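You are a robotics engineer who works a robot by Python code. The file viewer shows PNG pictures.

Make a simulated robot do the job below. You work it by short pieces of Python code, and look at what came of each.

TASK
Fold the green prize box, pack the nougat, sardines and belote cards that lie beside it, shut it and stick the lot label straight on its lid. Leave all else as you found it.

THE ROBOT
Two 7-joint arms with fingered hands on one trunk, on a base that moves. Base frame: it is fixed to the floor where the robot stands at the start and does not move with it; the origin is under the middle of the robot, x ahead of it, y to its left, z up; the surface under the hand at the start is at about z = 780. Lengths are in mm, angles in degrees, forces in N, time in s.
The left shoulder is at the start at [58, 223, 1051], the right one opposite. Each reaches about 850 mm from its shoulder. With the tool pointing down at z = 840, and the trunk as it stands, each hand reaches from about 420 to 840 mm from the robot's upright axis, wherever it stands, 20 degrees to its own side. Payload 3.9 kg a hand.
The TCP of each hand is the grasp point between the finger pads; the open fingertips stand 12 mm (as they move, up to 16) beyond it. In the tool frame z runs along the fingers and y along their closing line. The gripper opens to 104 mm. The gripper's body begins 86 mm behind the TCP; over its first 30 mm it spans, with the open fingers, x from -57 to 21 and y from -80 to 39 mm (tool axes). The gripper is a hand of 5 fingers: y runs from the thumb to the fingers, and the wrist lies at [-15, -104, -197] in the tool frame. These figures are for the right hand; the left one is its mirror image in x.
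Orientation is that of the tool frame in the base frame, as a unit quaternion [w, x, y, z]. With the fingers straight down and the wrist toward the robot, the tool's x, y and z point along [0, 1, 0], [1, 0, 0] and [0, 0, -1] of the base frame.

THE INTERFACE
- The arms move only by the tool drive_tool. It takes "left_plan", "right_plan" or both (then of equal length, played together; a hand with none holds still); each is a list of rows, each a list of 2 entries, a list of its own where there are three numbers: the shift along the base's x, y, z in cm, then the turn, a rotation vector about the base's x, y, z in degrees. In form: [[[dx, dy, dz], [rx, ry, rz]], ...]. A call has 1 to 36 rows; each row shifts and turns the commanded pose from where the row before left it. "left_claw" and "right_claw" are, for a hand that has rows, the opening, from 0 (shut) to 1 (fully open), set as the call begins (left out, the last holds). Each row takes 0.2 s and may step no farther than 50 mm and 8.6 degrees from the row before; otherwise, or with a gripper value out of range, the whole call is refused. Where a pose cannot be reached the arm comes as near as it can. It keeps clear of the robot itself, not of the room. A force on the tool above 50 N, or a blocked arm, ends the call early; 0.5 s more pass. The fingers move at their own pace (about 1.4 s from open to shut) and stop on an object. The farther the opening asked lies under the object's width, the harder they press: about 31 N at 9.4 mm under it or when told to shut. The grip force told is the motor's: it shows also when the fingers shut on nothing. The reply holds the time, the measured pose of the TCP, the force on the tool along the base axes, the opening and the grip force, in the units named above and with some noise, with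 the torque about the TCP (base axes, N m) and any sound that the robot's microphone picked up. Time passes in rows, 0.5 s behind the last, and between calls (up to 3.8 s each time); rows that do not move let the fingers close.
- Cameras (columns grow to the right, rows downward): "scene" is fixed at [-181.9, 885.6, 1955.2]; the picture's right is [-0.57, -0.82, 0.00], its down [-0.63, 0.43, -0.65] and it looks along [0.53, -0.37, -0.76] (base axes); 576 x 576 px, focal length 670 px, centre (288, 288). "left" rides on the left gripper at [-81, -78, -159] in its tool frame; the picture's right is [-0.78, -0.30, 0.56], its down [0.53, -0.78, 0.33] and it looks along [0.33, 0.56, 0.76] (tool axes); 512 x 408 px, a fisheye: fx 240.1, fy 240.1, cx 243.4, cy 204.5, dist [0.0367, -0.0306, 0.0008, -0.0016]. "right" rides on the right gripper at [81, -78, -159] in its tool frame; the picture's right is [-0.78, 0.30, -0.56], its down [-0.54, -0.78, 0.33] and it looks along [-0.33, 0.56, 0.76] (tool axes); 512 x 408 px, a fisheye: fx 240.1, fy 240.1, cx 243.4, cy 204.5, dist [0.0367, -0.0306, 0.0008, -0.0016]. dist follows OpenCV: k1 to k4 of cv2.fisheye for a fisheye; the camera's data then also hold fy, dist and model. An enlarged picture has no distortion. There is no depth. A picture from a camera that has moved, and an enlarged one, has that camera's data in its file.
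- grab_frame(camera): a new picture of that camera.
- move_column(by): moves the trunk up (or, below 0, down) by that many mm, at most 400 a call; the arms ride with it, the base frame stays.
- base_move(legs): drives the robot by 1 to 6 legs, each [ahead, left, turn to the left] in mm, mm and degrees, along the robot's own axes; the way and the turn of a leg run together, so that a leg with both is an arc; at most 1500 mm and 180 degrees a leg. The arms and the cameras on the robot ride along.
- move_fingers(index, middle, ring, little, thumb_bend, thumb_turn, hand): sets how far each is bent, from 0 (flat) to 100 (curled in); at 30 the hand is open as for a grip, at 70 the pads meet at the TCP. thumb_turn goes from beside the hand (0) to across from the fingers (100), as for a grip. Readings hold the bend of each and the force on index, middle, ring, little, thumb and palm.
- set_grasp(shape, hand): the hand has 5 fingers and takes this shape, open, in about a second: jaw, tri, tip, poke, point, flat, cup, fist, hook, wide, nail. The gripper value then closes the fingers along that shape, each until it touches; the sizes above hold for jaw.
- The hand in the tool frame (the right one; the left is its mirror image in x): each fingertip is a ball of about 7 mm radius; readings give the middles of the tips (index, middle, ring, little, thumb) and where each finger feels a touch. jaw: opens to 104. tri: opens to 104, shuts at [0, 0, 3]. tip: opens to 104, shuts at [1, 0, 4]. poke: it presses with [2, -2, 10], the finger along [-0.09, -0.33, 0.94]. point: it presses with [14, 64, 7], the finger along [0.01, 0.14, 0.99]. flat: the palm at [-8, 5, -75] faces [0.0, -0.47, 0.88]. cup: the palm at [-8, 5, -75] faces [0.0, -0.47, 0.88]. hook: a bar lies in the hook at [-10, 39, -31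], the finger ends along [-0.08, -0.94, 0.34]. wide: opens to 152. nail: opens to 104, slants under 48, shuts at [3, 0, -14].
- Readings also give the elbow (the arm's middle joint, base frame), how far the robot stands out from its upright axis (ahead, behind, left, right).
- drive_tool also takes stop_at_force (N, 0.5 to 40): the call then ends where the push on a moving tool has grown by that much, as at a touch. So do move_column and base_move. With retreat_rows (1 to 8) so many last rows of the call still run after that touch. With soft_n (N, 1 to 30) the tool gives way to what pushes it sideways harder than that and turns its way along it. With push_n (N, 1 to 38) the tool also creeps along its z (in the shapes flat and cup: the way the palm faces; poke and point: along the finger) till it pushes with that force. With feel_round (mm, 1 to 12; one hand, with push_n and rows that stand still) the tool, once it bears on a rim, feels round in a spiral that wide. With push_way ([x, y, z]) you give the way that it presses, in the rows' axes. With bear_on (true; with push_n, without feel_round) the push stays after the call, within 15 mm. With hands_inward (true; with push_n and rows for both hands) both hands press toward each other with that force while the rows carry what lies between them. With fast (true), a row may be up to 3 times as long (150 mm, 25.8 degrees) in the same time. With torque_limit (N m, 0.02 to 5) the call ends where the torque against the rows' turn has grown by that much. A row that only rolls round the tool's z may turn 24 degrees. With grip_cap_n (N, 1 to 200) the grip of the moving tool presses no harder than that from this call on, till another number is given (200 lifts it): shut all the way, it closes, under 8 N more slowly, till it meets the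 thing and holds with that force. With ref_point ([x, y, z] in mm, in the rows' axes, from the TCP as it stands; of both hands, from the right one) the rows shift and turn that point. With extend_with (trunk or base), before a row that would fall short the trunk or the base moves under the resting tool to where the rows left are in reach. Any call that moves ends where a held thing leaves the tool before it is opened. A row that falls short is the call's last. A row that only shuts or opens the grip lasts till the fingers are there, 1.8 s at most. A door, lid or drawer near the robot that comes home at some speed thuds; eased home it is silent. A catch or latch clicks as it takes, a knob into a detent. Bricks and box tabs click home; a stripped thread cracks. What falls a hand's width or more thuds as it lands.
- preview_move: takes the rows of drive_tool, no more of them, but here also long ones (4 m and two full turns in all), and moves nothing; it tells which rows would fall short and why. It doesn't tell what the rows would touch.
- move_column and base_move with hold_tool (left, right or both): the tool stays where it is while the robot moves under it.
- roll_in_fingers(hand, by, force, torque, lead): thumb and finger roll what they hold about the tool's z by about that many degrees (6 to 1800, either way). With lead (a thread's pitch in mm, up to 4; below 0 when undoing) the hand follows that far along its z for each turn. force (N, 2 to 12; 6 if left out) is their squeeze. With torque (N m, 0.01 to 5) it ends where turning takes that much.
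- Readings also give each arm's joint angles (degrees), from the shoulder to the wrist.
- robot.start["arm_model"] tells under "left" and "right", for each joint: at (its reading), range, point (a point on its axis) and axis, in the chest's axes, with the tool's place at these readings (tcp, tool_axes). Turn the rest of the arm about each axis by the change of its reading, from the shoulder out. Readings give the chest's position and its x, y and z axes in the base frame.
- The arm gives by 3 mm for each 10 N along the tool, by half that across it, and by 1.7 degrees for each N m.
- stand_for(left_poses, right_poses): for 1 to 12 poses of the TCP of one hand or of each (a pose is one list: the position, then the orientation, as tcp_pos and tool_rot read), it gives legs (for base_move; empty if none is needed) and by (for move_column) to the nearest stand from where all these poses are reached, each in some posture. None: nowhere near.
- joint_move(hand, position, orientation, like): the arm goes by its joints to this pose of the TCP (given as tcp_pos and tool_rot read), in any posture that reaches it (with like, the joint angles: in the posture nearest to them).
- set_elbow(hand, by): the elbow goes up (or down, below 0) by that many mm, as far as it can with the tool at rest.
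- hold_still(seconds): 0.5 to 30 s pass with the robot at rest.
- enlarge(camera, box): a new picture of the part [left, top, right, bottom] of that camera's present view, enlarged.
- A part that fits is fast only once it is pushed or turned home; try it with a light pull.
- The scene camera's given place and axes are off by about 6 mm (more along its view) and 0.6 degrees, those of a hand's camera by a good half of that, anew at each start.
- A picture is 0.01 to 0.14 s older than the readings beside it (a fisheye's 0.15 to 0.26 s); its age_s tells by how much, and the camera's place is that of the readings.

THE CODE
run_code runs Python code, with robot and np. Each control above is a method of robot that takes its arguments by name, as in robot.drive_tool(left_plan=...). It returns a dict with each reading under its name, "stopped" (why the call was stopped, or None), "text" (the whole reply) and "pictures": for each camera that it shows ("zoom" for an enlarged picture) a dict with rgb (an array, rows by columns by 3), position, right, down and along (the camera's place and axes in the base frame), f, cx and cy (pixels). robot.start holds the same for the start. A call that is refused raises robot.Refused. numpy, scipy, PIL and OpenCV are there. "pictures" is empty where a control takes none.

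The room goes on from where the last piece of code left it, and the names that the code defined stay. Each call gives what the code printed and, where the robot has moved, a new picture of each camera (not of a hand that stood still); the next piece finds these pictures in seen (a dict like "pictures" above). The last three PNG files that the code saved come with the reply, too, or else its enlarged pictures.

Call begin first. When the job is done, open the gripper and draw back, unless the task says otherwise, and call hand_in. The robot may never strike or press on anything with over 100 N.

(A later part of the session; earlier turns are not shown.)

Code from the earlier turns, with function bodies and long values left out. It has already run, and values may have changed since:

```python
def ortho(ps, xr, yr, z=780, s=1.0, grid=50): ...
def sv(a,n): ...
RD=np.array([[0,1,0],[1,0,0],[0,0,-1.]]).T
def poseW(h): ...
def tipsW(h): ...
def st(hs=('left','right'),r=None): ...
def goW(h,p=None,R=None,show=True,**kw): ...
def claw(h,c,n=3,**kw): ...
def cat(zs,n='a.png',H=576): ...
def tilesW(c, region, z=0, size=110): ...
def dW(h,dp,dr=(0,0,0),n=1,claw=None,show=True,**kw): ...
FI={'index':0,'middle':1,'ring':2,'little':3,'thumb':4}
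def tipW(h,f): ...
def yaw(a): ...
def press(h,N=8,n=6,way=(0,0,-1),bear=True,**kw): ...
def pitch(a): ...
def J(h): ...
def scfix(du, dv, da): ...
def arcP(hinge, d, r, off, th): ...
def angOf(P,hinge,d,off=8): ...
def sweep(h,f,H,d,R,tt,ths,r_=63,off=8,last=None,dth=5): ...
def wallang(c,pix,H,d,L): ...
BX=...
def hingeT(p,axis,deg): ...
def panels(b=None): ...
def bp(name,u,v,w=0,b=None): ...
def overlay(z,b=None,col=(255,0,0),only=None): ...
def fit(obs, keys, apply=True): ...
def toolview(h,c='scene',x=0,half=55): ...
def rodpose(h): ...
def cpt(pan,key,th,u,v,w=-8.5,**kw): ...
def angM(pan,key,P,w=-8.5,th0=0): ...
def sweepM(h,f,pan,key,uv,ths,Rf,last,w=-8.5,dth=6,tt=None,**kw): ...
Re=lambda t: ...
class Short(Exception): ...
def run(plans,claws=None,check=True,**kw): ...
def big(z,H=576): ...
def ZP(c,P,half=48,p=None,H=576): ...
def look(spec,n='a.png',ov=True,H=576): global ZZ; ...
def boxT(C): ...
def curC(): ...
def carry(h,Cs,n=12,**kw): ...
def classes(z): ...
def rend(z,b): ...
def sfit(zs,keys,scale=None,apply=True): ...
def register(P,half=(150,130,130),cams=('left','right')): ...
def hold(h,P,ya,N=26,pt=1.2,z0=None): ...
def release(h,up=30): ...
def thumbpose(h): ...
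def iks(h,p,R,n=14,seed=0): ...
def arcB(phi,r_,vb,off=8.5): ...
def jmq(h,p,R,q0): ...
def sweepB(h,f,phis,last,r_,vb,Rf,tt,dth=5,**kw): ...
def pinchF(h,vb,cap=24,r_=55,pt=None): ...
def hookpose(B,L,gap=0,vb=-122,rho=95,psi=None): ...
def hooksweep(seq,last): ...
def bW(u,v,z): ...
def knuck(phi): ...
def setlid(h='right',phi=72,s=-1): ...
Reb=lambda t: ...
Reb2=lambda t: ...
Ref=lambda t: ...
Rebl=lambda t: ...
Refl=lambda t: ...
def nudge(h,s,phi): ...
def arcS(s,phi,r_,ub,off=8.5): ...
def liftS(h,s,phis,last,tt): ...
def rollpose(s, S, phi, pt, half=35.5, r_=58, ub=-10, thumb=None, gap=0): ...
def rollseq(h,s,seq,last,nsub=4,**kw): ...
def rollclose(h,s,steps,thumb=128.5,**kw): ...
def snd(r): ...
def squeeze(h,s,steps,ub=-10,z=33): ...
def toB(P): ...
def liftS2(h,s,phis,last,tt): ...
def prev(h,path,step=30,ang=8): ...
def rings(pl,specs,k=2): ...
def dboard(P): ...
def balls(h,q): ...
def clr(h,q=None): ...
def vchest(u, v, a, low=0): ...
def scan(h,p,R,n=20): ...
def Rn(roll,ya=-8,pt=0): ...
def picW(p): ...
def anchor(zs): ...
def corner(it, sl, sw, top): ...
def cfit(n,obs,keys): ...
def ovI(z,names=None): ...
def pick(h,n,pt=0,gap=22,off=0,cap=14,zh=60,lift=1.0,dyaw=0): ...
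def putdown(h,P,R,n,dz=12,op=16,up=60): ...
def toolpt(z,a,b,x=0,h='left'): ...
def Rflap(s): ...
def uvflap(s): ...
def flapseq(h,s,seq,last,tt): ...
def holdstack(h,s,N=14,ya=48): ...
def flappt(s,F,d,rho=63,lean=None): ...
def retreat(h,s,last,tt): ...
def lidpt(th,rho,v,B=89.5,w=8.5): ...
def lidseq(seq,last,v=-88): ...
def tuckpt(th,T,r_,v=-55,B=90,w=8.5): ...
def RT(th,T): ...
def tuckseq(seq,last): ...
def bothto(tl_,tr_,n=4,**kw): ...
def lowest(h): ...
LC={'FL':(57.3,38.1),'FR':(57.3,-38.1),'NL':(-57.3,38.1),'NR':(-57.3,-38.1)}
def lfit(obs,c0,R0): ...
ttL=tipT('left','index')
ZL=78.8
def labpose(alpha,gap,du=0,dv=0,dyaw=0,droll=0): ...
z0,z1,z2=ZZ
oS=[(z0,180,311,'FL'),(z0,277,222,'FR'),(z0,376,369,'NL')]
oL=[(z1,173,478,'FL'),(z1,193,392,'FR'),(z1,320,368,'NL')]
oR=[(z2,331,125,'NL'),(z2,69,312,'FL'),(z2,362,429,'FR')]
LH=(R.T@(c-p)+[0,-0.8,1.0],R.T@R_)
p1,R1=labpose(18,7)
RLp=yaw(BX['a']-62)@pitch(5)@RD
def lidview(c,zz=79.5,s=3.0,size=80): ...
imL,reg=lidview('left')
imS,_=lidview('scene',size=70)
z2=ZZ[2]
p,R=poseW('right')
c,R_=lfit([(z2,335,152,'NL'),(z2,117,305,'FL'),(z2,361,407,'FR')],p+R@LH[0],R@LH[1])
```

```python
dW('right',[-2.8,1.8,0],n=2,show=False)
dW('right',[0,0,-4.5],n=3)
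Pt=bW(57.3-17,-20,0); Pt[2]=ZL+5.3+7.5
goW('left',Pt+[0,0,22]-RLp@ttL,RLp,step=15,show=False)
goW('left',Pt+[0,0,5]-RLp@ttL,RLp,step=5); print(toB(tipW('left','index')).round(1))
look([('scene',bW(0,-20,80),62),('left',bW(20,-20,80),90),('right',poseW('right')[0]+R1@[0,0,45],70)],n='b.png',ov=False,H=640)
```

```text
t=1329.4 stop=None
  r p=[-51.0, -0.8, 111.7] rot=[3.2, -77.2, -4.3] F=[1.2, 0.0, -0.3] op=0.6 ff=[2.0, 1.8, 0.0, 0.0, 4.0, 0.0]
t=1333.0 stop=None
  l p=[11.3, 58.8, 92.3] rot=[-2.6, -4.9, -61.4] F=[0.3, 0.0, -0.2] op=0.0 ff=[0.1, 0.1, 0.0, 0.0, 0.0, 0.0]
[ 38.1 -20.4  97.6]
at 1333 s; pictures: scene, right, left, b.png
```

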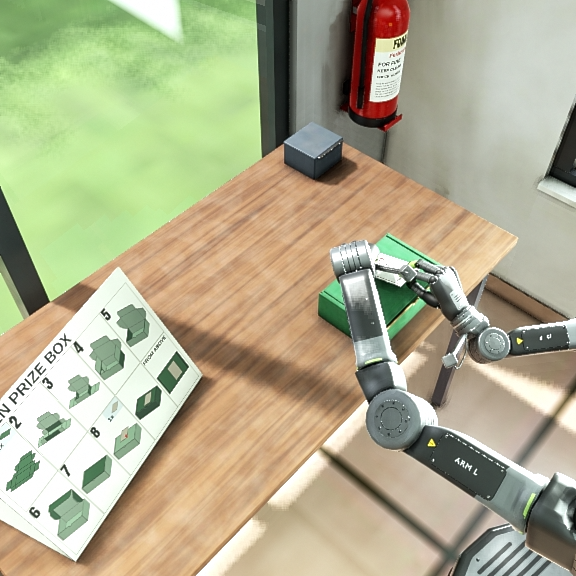

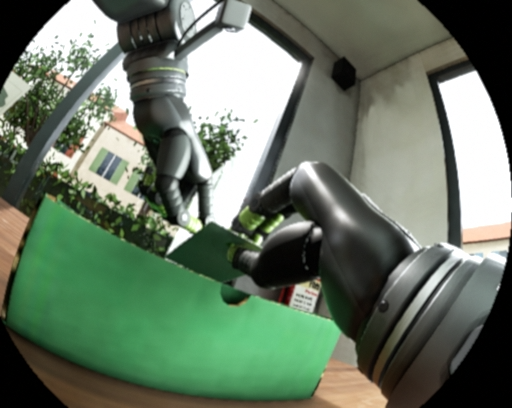

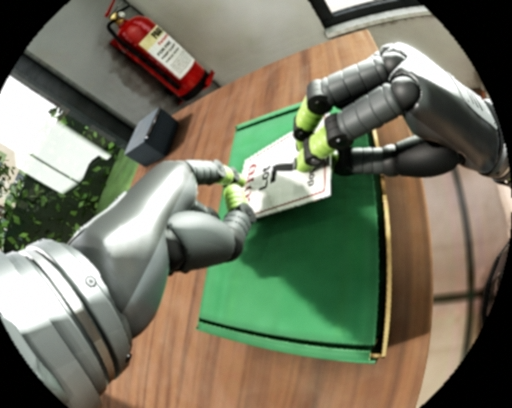

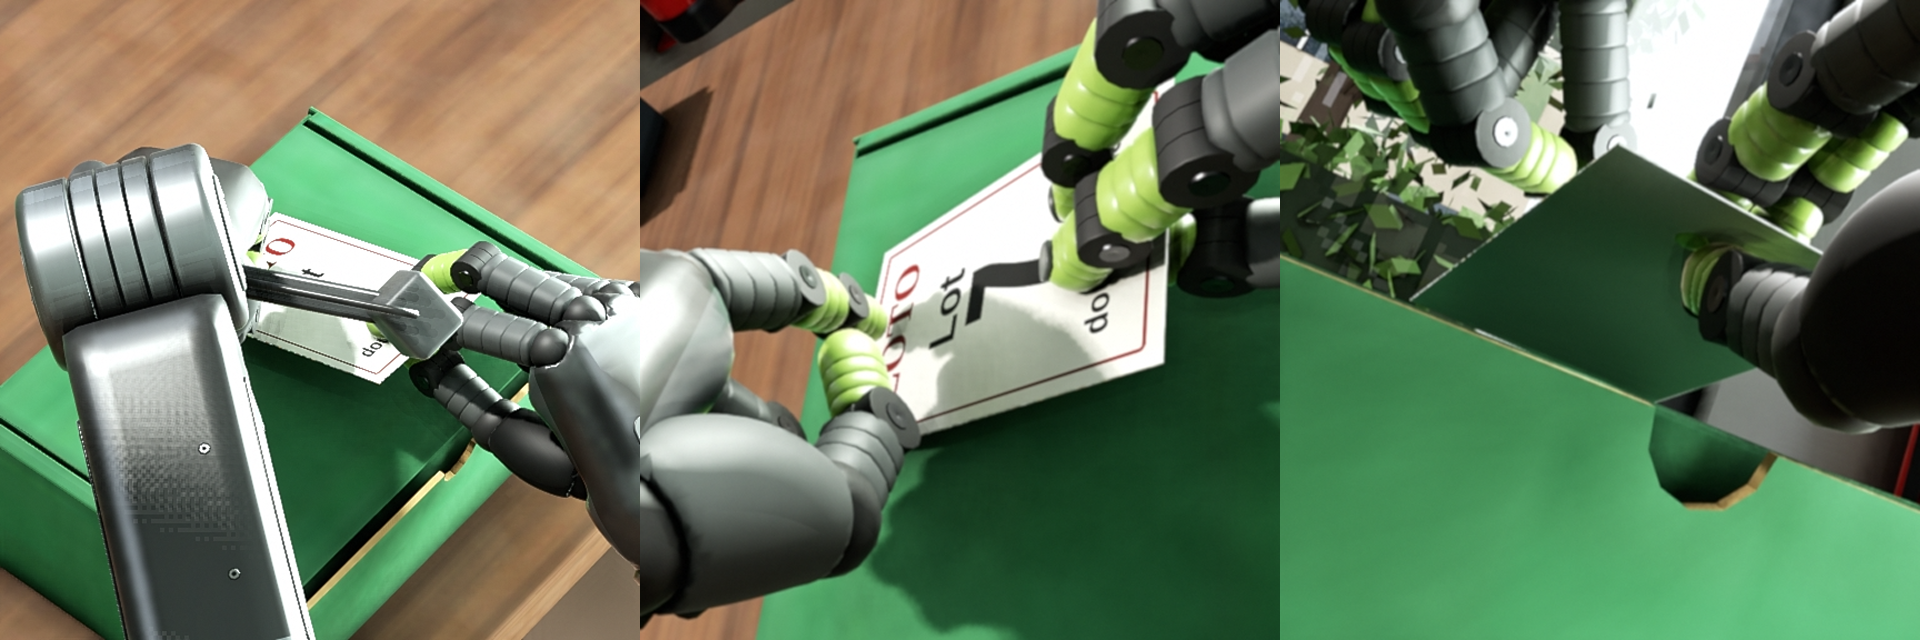

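```python
for i in range(8):
    r=dW('left',[0,0,-1.5],show=False); f=r['left_finger forces'][0]
    print(toB(tipW('left','index')).round(1),r['left_finger forces'],r['right_finger forces'],snd(r))
    if f>1.2: break
look([('scene',bW(0,-20,80),62),('left',bW(20,-20,80),90),('right',poseW('right')[0]+R1@[0,0,45],70)],n='b.png',ov=False,H=640)
```

```text
[ 38.3 -19.6  96.5] [0.0, 0.0, 0.0, 0.1, 0.0, 0.0] [2.0, 1.9, 0.1, 0.1, 4.1, 0.0] []
[ 40.1 -21.5  95.2] [0.1, 0.0, 0.1, 0.0, 0.0, 0.1] [2.0, 1.8, 0.0, 0.1, 4.0, 0.0] []
[ 40.1 -21.5  94.8] [0.1, 0.0, 0.0, 0.0, 0.0, 0.0] [2.1, 1.8, 0.1, 0.1, 3.9, 0.0] []
[ 38.4 -20.8  92.6] [0.0, 0.1, 0.0, 0.1, 0.0, 0.0] [1.9, 2.1, 0.1, 0.0, 4.2, 0.1] []
[ 38.9 -21.8  92.2] [0.5, 0.1, 0.1, 0.1, 0.0, 0.0] [1.9, 2.2, 0.1, 0.1, 4.2, 0.1] []
[ 39.7 -20.5  92. ] [0.6, 0.0, 0.0, 0.0, 0.1, 0.0] [1.9, 2.4, 0.0, 0.0, 4.3, 0.0] []
[ 39.4 -21.8  89.2] [2.9, 0.1, 0.0, 0.0, 0.0, 0.0] [1.9, 2.2, 0.1, 0.1, 4.4, 0.0] []
at 1337 s; pictures: scene, left, b.png
```

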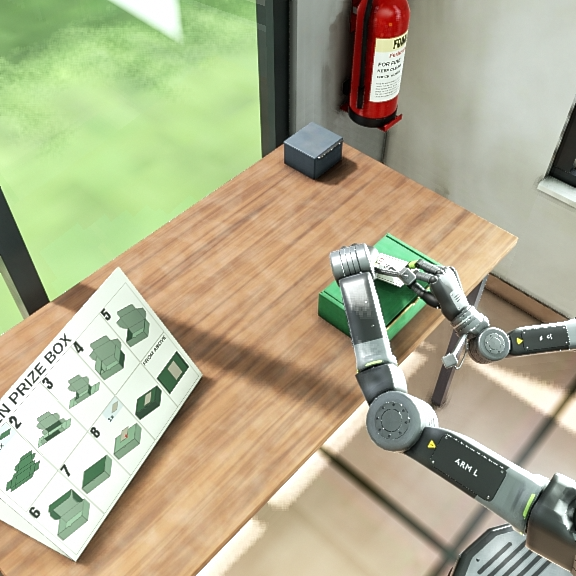

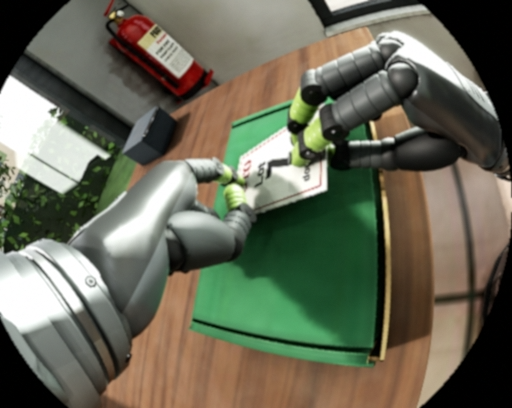

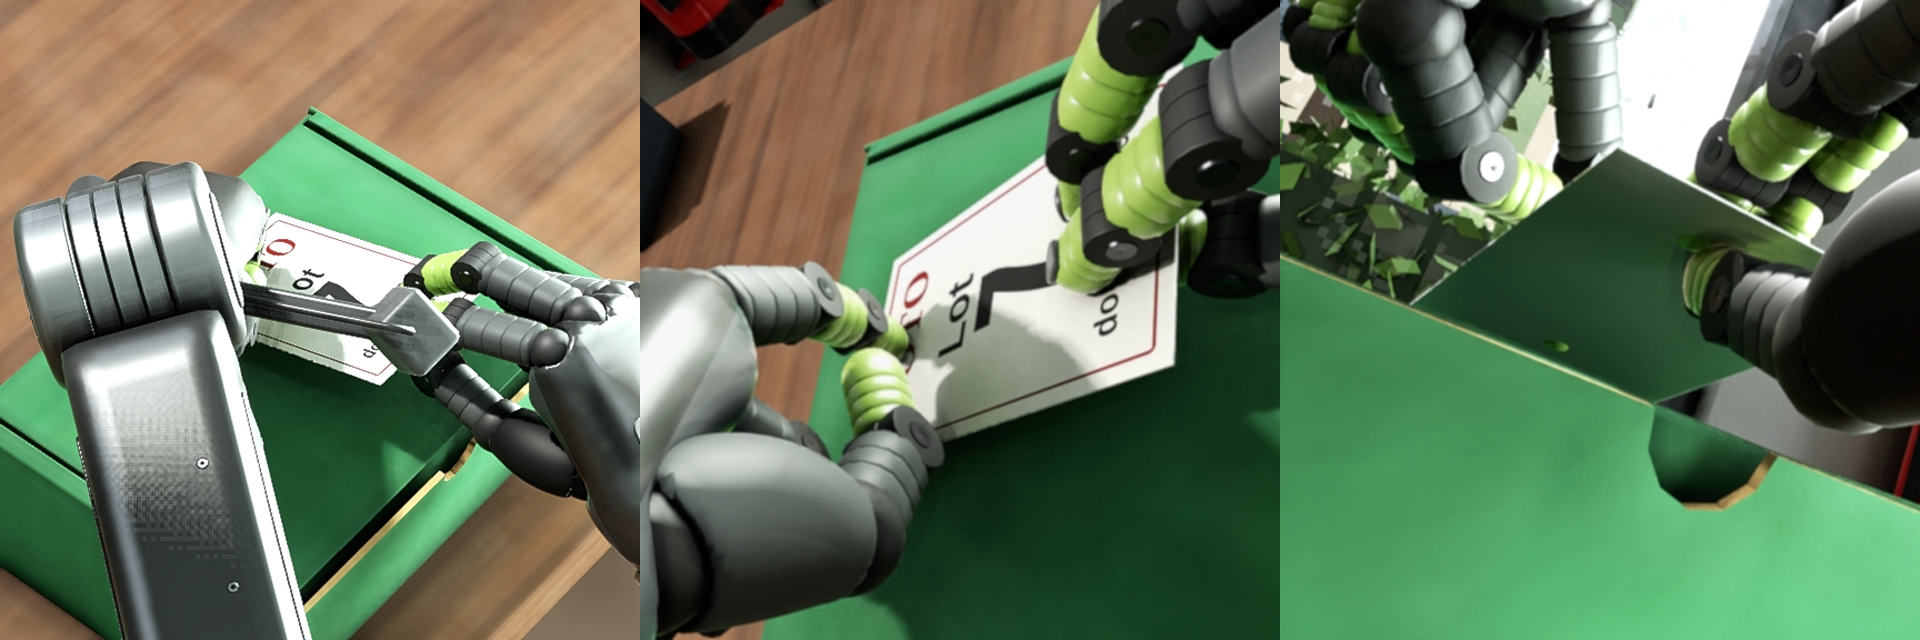

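```python
press('left',2.5,n=4)
claw('right',0.06,6); st('right')
look([('left',bW(0,-20,80),90),('right',poseW('right')[0]+R1@[0,0,30],70)],n='a.png',ov=False,H=640)
for i in range(3):
    r=dW('right',[-7,0,0.5],n=4,show=False); print(r['right_finger forces'],r['left_finger forces'],snd(r),r['stopped'])
look([('scene',bW(0,-20,80),62),('left',bW(0,-20,80),100),('right',poseW('right')[0]+R1@[0,0,45],70)],n='b.png',ov=False,H=640)
```

```text
t=1337.9 stop=None
  l p=[12.6, 57.2, 83.5] rot=[-2.8, -5.0, -61.4] F=[0.4, 0.5, 2.8] op=0.0 ff=[2.8, 0.0, 0.1, 0.0, 0.0, 0.0]
t=1340.6 stop=None
  r p=[-51.0, -0.7, 111.5] rot=[3.2, -77.2, -4.3] F=[-0.7, -0.3, -0.7] op=5.9 ff=[0.0, 0.0, 0.1, 0.0, 0.4, 0.0]
[0.0, 0.1, 0.1, 0.0, 0.3, 0.0] [2.2, 0.1, 0.1, 0.0, 0.0, 0.0] [] None
[0.0, 0.1, 0.0, 0.0, 0.3, 0.0] [2.3, 0.0, 0.0, 0.1, 0.1, 0.0] [] None
[0.1, 0.0, 0.1, 0.0, 0.2, 0.1] [1.4, 0.0, 0.0, 0.0, 0.0, 0.1] [] None
at 1344 s; pictures: scene, right, left, a.png, b.png
```

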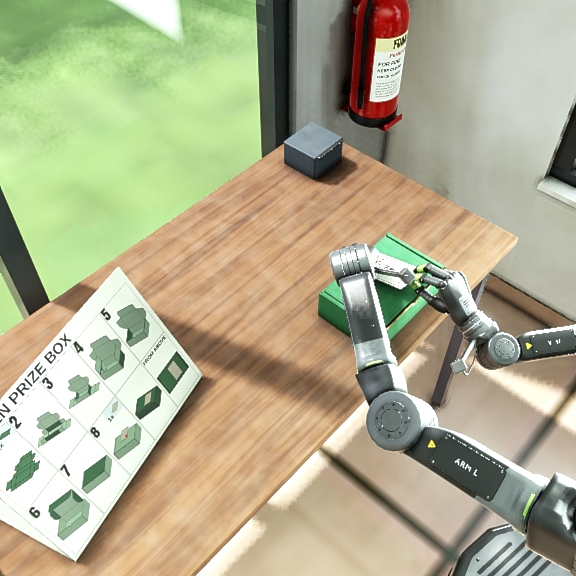

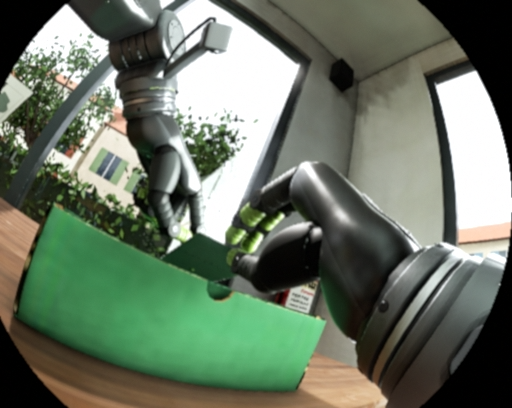

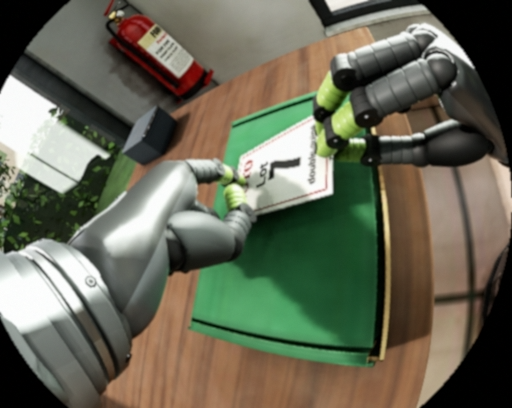

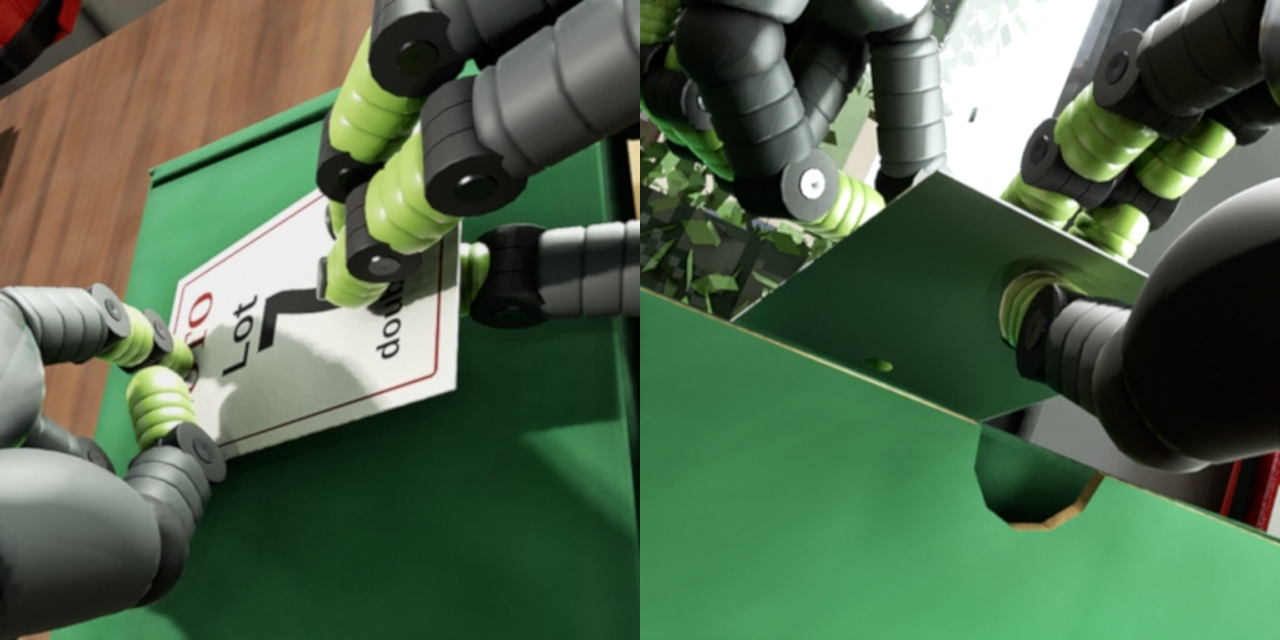

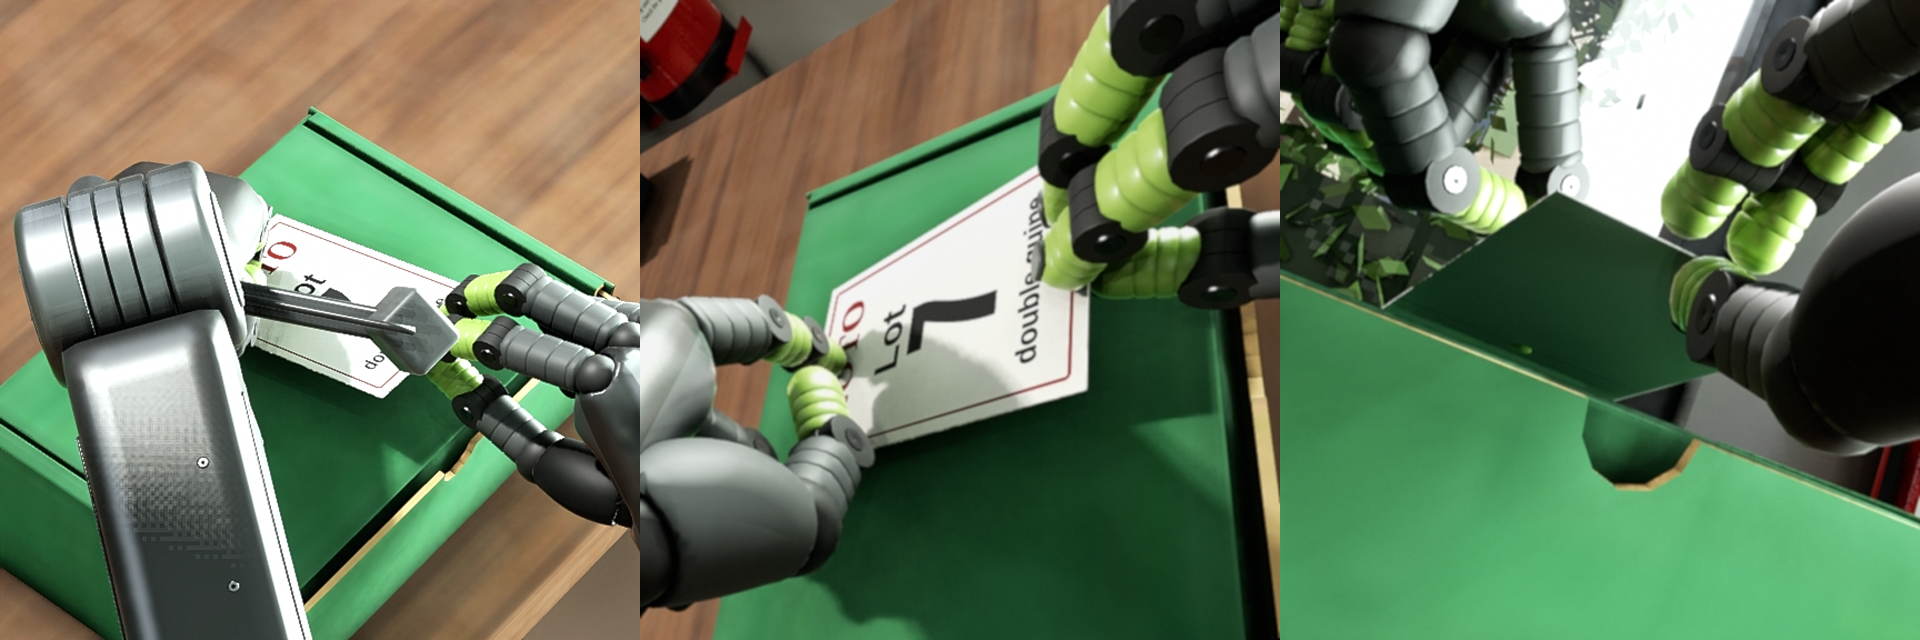

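```python
st()
print(np.round(tipsW('right'),1)); print(np.round(tipsW('left'),1))
look([('scene',bW(-20,-20,85),130),('left',bW(0,-20,80),110),('right',bW(-10,-20,90),110)],'b.png',ov=False,H=576)
```

```text
t=1344.3 stop=None
  l p=[12.4, 57.0, 83.4] rot=[-2.7, -4.9, -61.4] F=[0.6, 0.2, 1.3] op=95.8 ff=[1.4, 0.0, 0.0, 0.0, 0.0, 0.1]
  r p=[-72.6, -1.7, 112.8] rot=[3.4, -77.2, -4.1] F=[0.1, 0.3, -1.3] op=6.0 ff=[0.1, 0.0, 0.1, 0.0, 0.2, 0.1]
[[ -67.     5.8  119.7]
 [ -67.2  -11.1  120.2]
 [-139.1  -26.7  121.4]
 [-143.2  -37.8  121. ]
 [ -72.9   -1.5  103.1]]
[[ 29.5  -4.1  88.1]
 [ 14.5  71.9 141. ]
 [ 27.1  82.7 145. ]
 [ 36.7  88.7 149.5]
 [  9.6  23.1 113.1]]
at 1344 s; pictures: b.png
```

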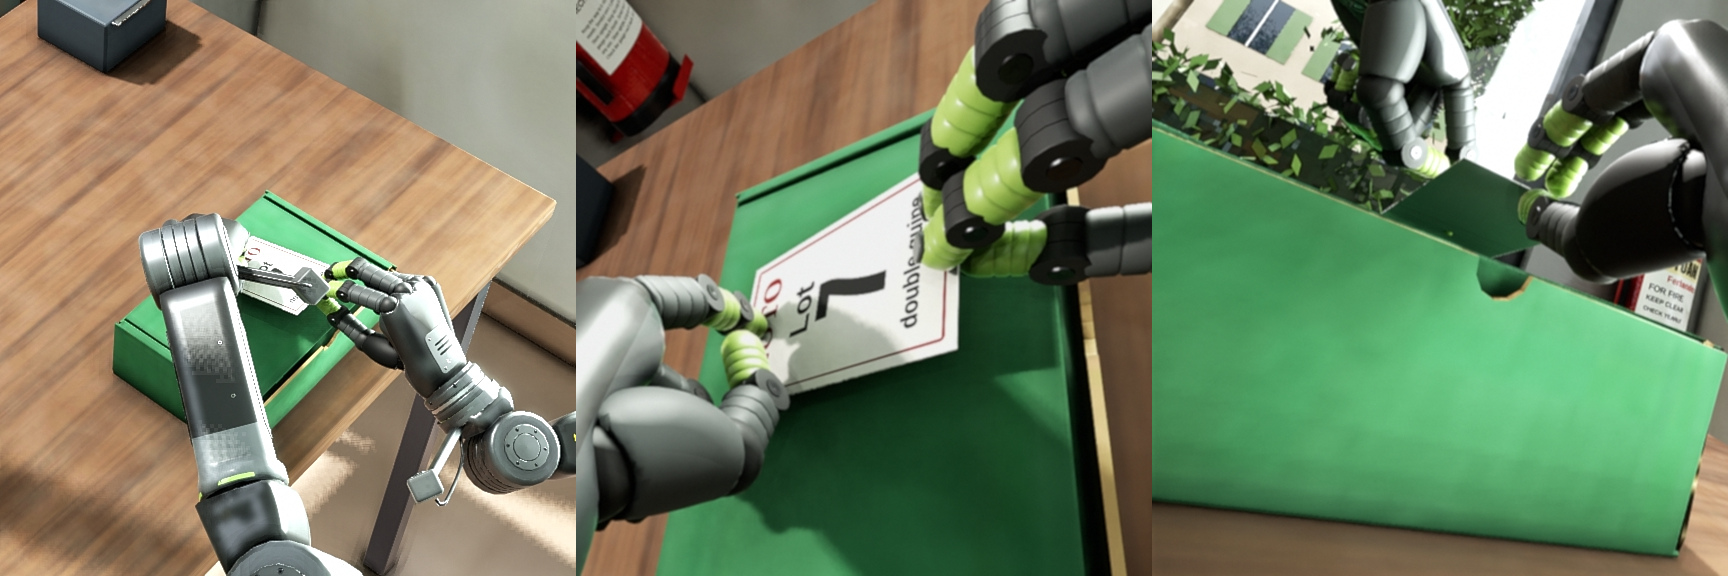

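```python
r=dW('right',[-7,0,0],n=5); snd(r); st('left')
r=dW('right',[-7,0,0],n=5); snd(r); st('left')
look([('scene',bW(-20,-20,85),130),('left',bW(0,-20,80),110),('right',bW(-10,-20,90),110)],'b.png',ov=False,H=576)
```

```text
t=1345.6 stop=None
  r p=[-79.7, -2.6, 112.8] rot=[3.2, -77.1, -4.4] F=[-1.0, 0.7, -0.1] op=6.0 ff=[0.0, 0.1, 0.1, 0.1, 0.2, 0.0]
t=1345.6 stop=None
  l p=[11.8, 57.5, 84.3] rot=[-2.7, -4.9, -61.4] F=[-0.0, -0.6, 1.2] op=95.8 ff=[1.2, 0.1, 0.1, 0.0, 0.1, 0.0]
t=1347.1 stop=None
  r p=[-86.2, -0.7, 112.4] rot=[3.2, -77.1, -4.4] F=[-0.5, -0.2, -0.3] op=7.0 ff=[0.1, 0.0, 0.0, 0.1, 0.1, 0.0]
t=1347.1 stop=None
  l p=[11.6, 58.3, 80.6] rot=[-2.7, -4.9, -61.4] F=[-0.5, 0.7, 1.4] op=0.2 ff=[1.4, 0.1, 0.0, 0.0, 0.0, 0.0]
at 1347 s; pictures: scene, right, left, b.png
```

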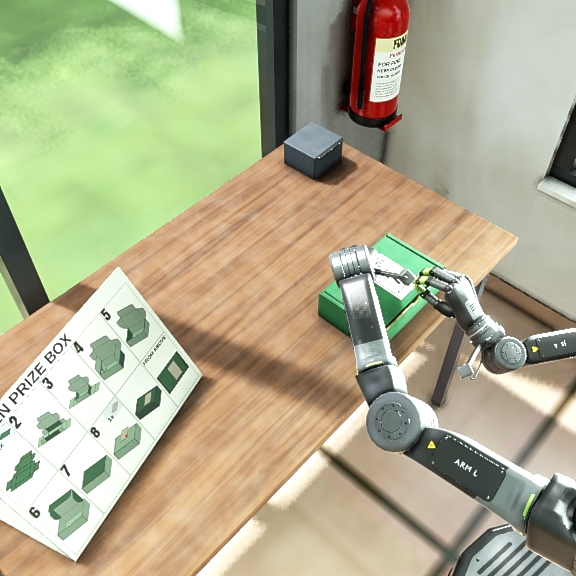

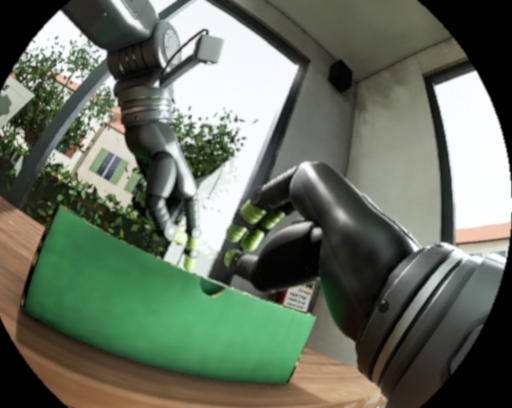

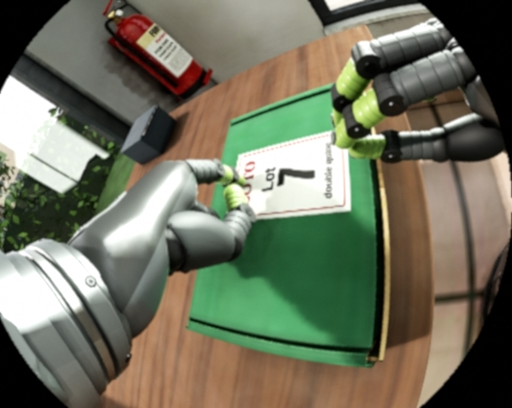

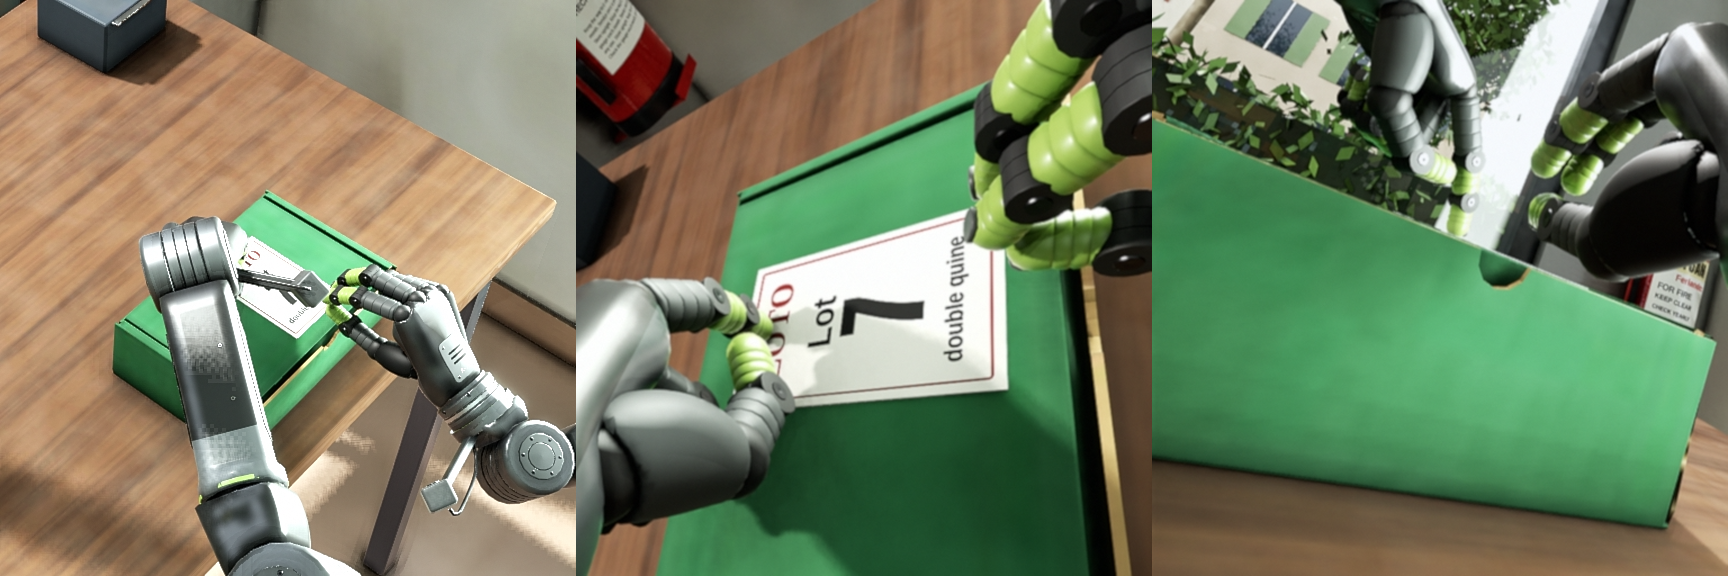

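```python
r=dW('right',[-30,-10,25],n=3); snd(r)
r=dW('right',[-20,-40,50],n=4); snd(r); st('left')
a,reg=lidview('left'); b,_=lidview('scene',size=70)
cat([a,b],'b.png',a.shape[0]); print(a.shape,reg)
```

```text
t=1348.3 stop=None
  r p=[-119.3, -12.3, 136.8] rot=[3.2, -77.1, -4.4] F=[-0.7, 0.6, -0.3] op=7.0 ff=[0.1, 0.0, 0.1, 0.1, 0.0, 0.0]
t=1349.5 stop=None
  r p=[-137.6, -50.7, 187.5] rot=[3.3, -77.1, -4.3] F=[-0.5, 0.7, -0.1] op=7.0 ff=[0.0, 0.1, 0.0, 0.0, 0.0, 0.0]
t=1349.5 stop=None
  l p=[10.7, 57.5, 78.7] rot=[-2.8, -5.0, -61.5] F=[-0.5, 0.4, 3.0] op=0.0 ff=[3.2, 0.0, 0.1, 0.0, 0.0, 0.1]
(600, 810, 3) ((-109.47675724721638, 90.52324275278362), (-117.9415343156131, 152.0584656843869))
at 1350 s; pictures: scene, right, b.png
```

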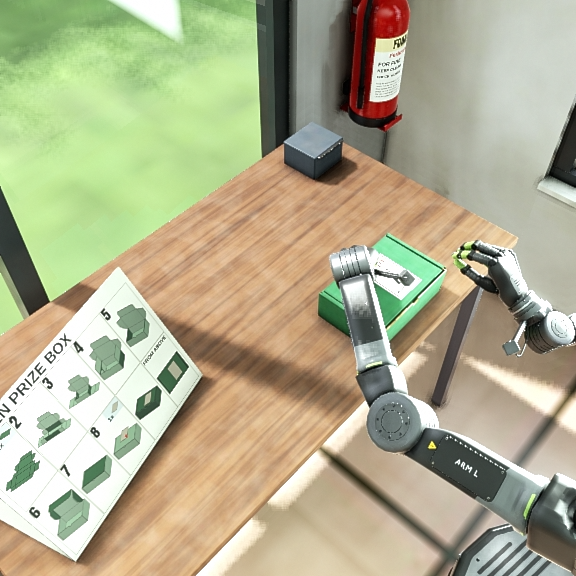

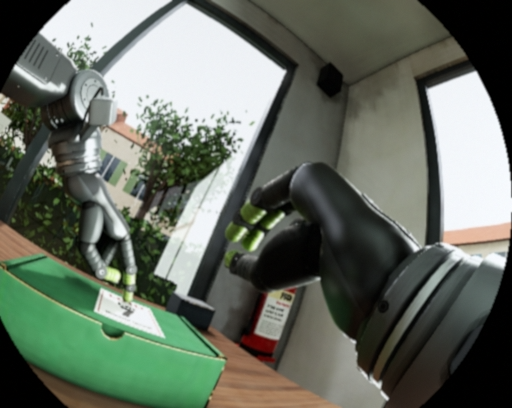

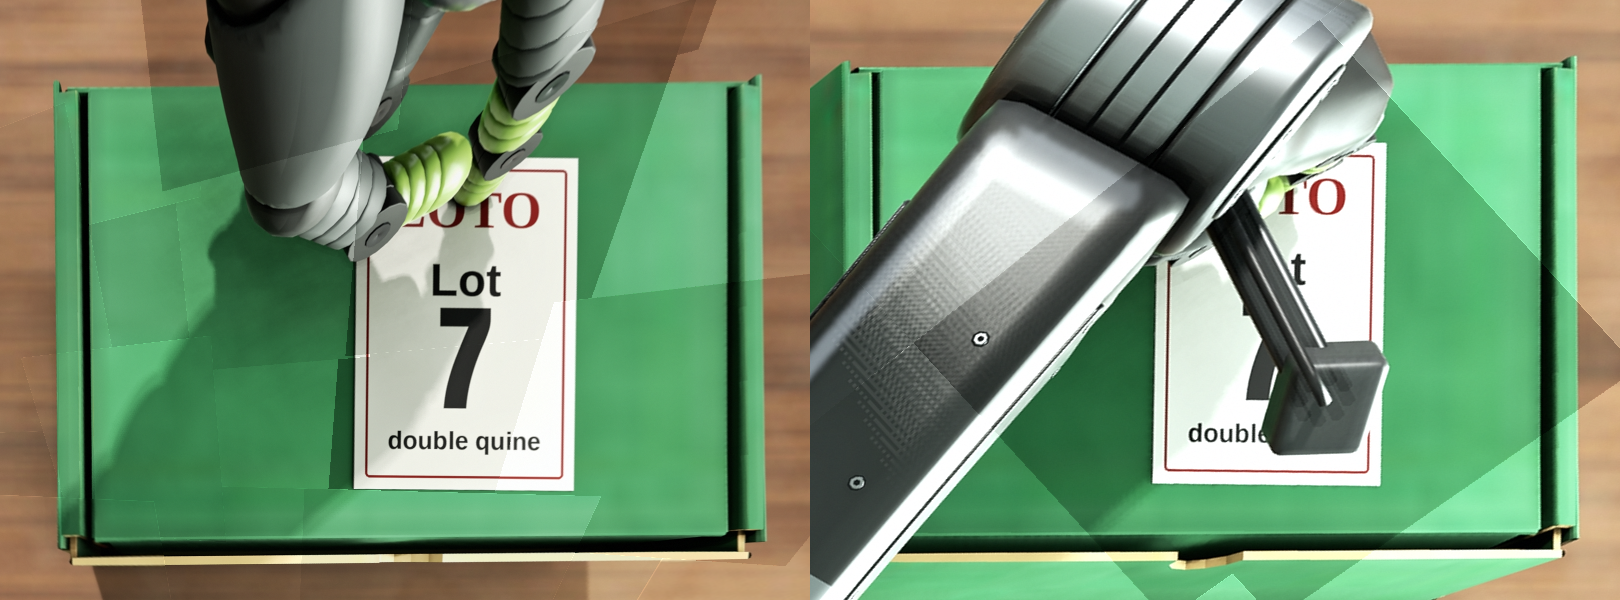

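```python
r=press('left',8,n=8,bear=False); snd(r); print(np.round(toB(tipW('left','index') if 'index' in FI else tipsW('left')[0]),1))
release('left',14)
print(FI, np.round(ttL,1), np.round(toB(tipsW('left')[0]),1))
a,reg=lidview('left'); 
cat([a],'b.png',a.shape[0])
```

```text
t=1351.3 stop=None
  l p=[11.0, 57.3, 77.9] rot=[-3.3, -5.8, -61.5] F=[-1.5, 1.5, 7.5] op=0.0 ff=[8.0, 0.0, 0.0, 0.0, 0.0, 0.0]
[ 37.7 -22.   84.5]
t=1353.4 stop=None
  l p=[11.6, 55.7, 87.8] rot=[-2.4, -4.4, -61.4] F=[-1.1, -0.4, 0.2] op=0.0 ff=[0.1, 0.0, 0.1, 0.0, 0.0, 0.0]
{'index': 0, 'middle': 1, 'ring': 2, 'little': 3, 'thumb': 4} [-14.1  62.8   0.4] [ 38.5 -23.7  92.7]
at 1353 s; pictures: scene, left, b.png
```

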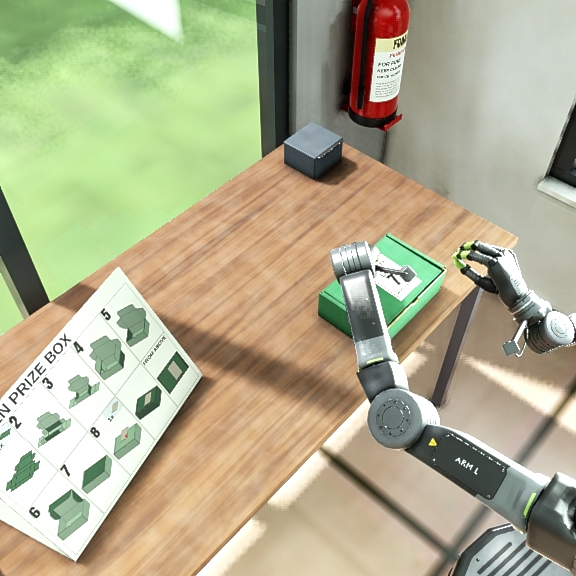

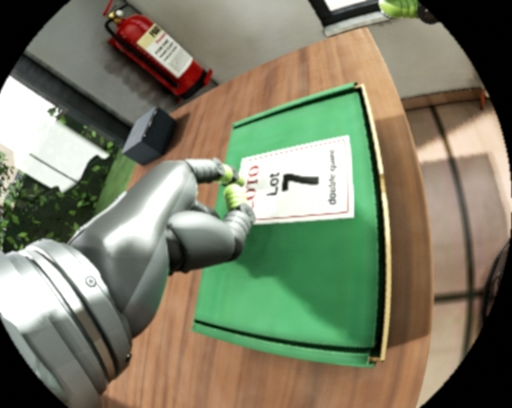

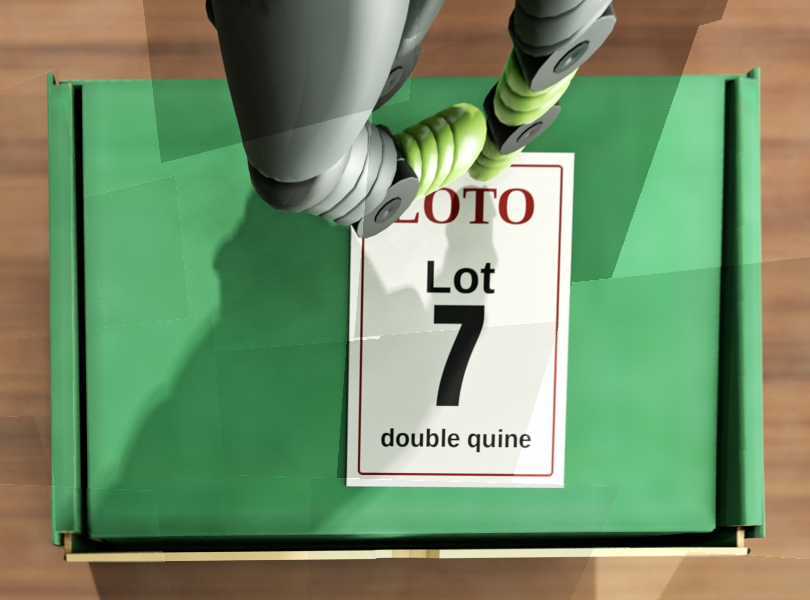

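```python
def pokeL(u,v,N=8,n=8,zt=94):
    P=bW(u,v,zt); goW('left',P-RLp@ttL,RLp,step=20,show=False)
    P=bW(u,v,88); goW('left',P-RLp@ttL,RLp,step=4,show=False)
    r=press('left',N,n=n,bear=False); snd(r); print('  tip',np.round(toB(tipsW('left')[0]),1))
    release('left',12)
pokeL(0,-20,9,10)
pokeL(-40,-19,8,8)
a,reg=lidview('left'); 
cat([a],'b.png',a.shape[0])
```

```text
t=1357.3 stop=None
  l p=[-26.6, 60.5, 76.0] rot=[-4.0, -5.8, -61.4] F=[-0.6, 2.2, 8.8] op=0.0 ff=[9.0, 0.1, 0.0, 0.0, 0.0, 0.0]
  tip [  2.  -19.1  83.5]
   (resync left e=6.7 ea=1.3) []
t=1358.5 stop=None
  l p=[-26.4, 60.9, 79.4] rot=[-2.8, -4.8, -61.2] F=[-0.2, 0.1, 0.6] op=95.7 ff=[0.0, 0.1, 0.1, 0.1, 0.0, 0.0]
t=1362.2 stop=None
  l p=[-67.8, 59.2, 73.6] rot=[-3.4, -5.2, -61.8] F=[-1.4, 3.3, 6.8] op=0.0 ff=[7.3, 0.0, 0.0, 0.0, 0.0, 0.1]
  tip [-41.7 -19.3  79.9]
t=1363.4 stop=None
  l p=[-67.3, 58.6, 81.9] rot=[-2.6, -4.3, -61.9] F=[-0.2, 0.9, -0.1] op=96.1 ff=[0.1, 0.1, 0.0, 0.0, 0.0, 0.0]
at 1363 s; pictures: scene, left, b.png
```

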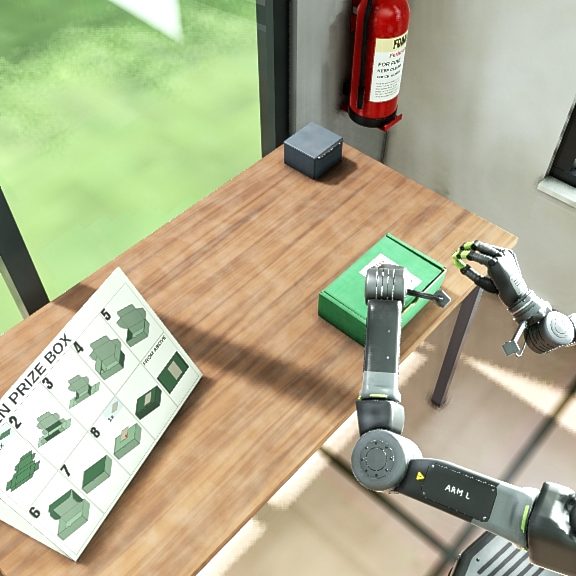

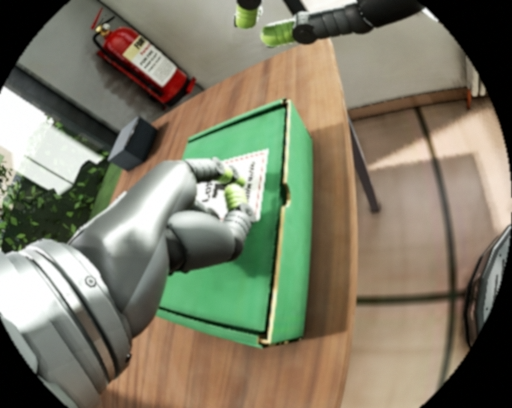

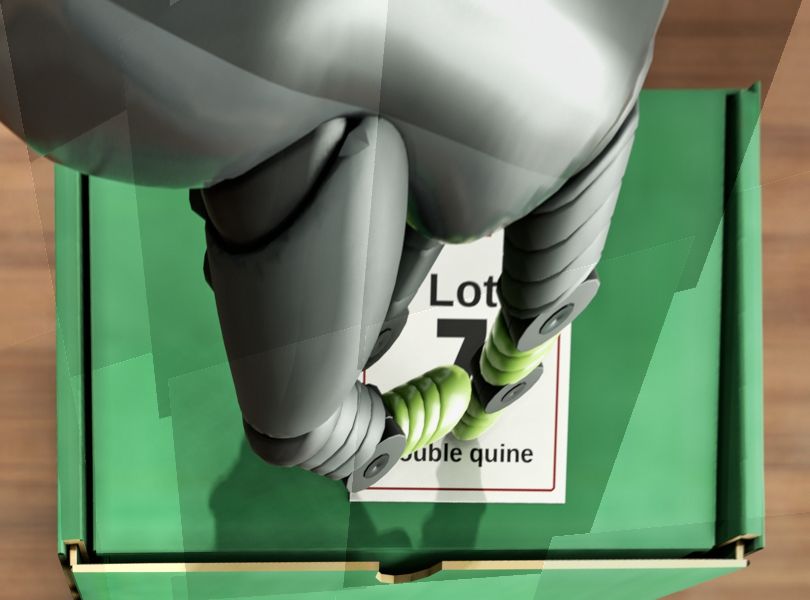

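```python
P=bW(20,-20,125); goW('left',P-RLp@ttL,RLp,step=20)
look([('scene',bW(0,0,60),150),('left',bW(-20,0,70),140),('right',bW(-30,0,70),130)],'b.png',ov=False,H=640)
```

```text
t=1364.6 stop=None
  l p=[-6.4, 59.8, 119.8] rot=[-3.0, -4.6, -61.4] F=[-0.8, 0.2, -0.9] op=96.1 ff=[0.1, 0.0, 0.1, 0.1, 0.0, 0.0]
at 1365 s; pictures: scene, left, b.png
```

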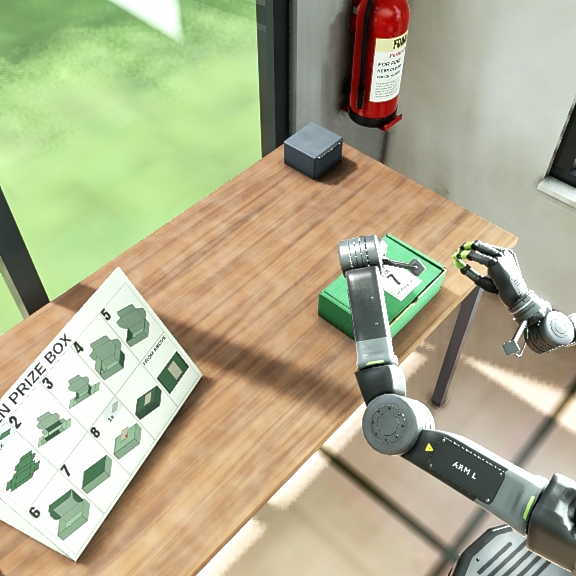

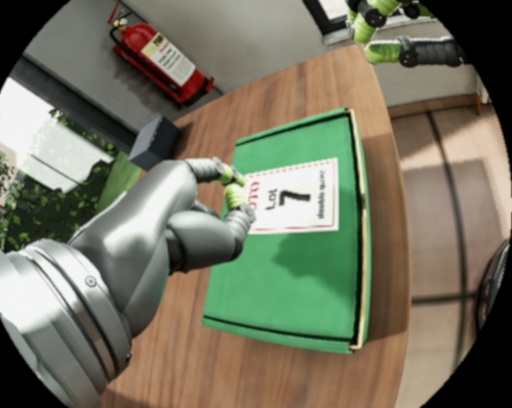

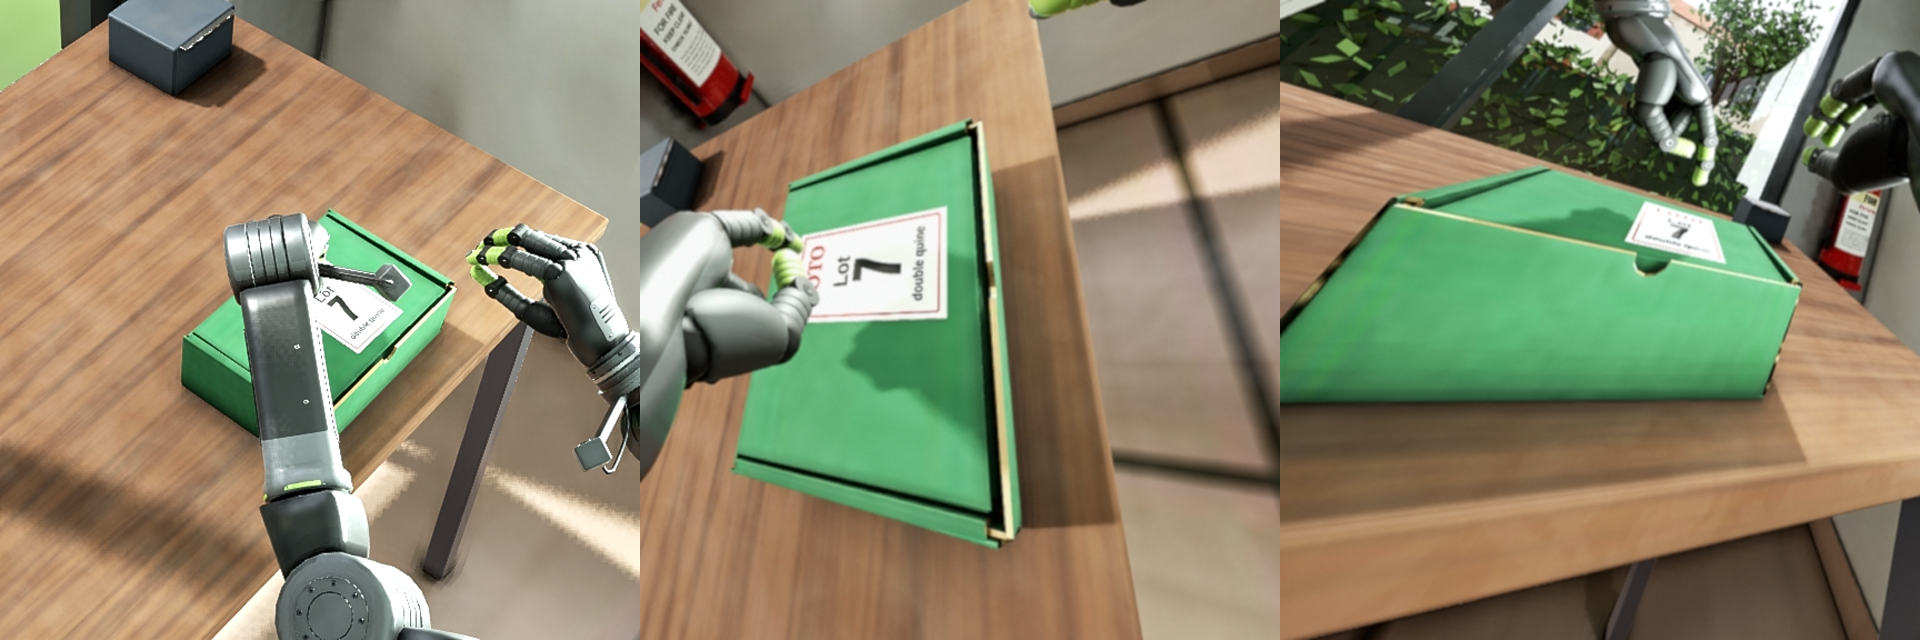

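```python
def touchL(u,v,z0=92,z1=74,F=1.5):
    P=bW(u,v,max(z0,96)); goW('left',P-RLp@ttL,RLp,step=20,show=False)
    P=bW(u,v,z0); goW('left',P-RLp@ttL,RLp,step=4,show=False)
    r=dW('left',[0,0,z1-z0],n=int((z0-z1)/0.9),show=False,stop_at_force=F)
    t=np.mean([toB(tipsW('left')[0])],0)
    print('touch',u,v,r['stopped'] is not None,np.round(t,1),np.round(r['left_finger forces'][0],1))
    release('left',14); return t
for u,v in [(60,30),(0,30),(-60,30)]:
    touchL(u,v)
```

```text
touch 60 30 True [60.5 31.4 85.3] 1.2
t=1370.7 stop=None
  l p=[30.8, 110.8, 93.3] rot=[-2.8, -4.7, -61.3] F=[-0.2, -0.5, -0.1] op=96.0 ff=[0.0, 0.0, 0.0, 0.1, 0.0, 0.1]
touch 0 30 True [ 1.4 28.8 83. ] 1.4
t=1376.9 stop=None
  l p=[-26.7, 109.1, 91.0] rot=[-2.7, -4.7, -61.3] F=[0.2, -0.0, -0.1] op=96.0 ff=[0.0, 0.1, 0.1, 0.0, 0.0, 0.0]
touch -60 30 True [-57.3  29.1  81.7] 1.2
t=1383.7 stop=None
  l p=[-87.2, 108.0, 90.0] rot=[-2.7, -4.2, -61.5] F=[-0.3, 0.1, 0.3] op=0.0 ff=[0.0, 0.0, 0.1, 0.0, 0.0, 0.0]
at 1384 s; pictures: scene, left
```

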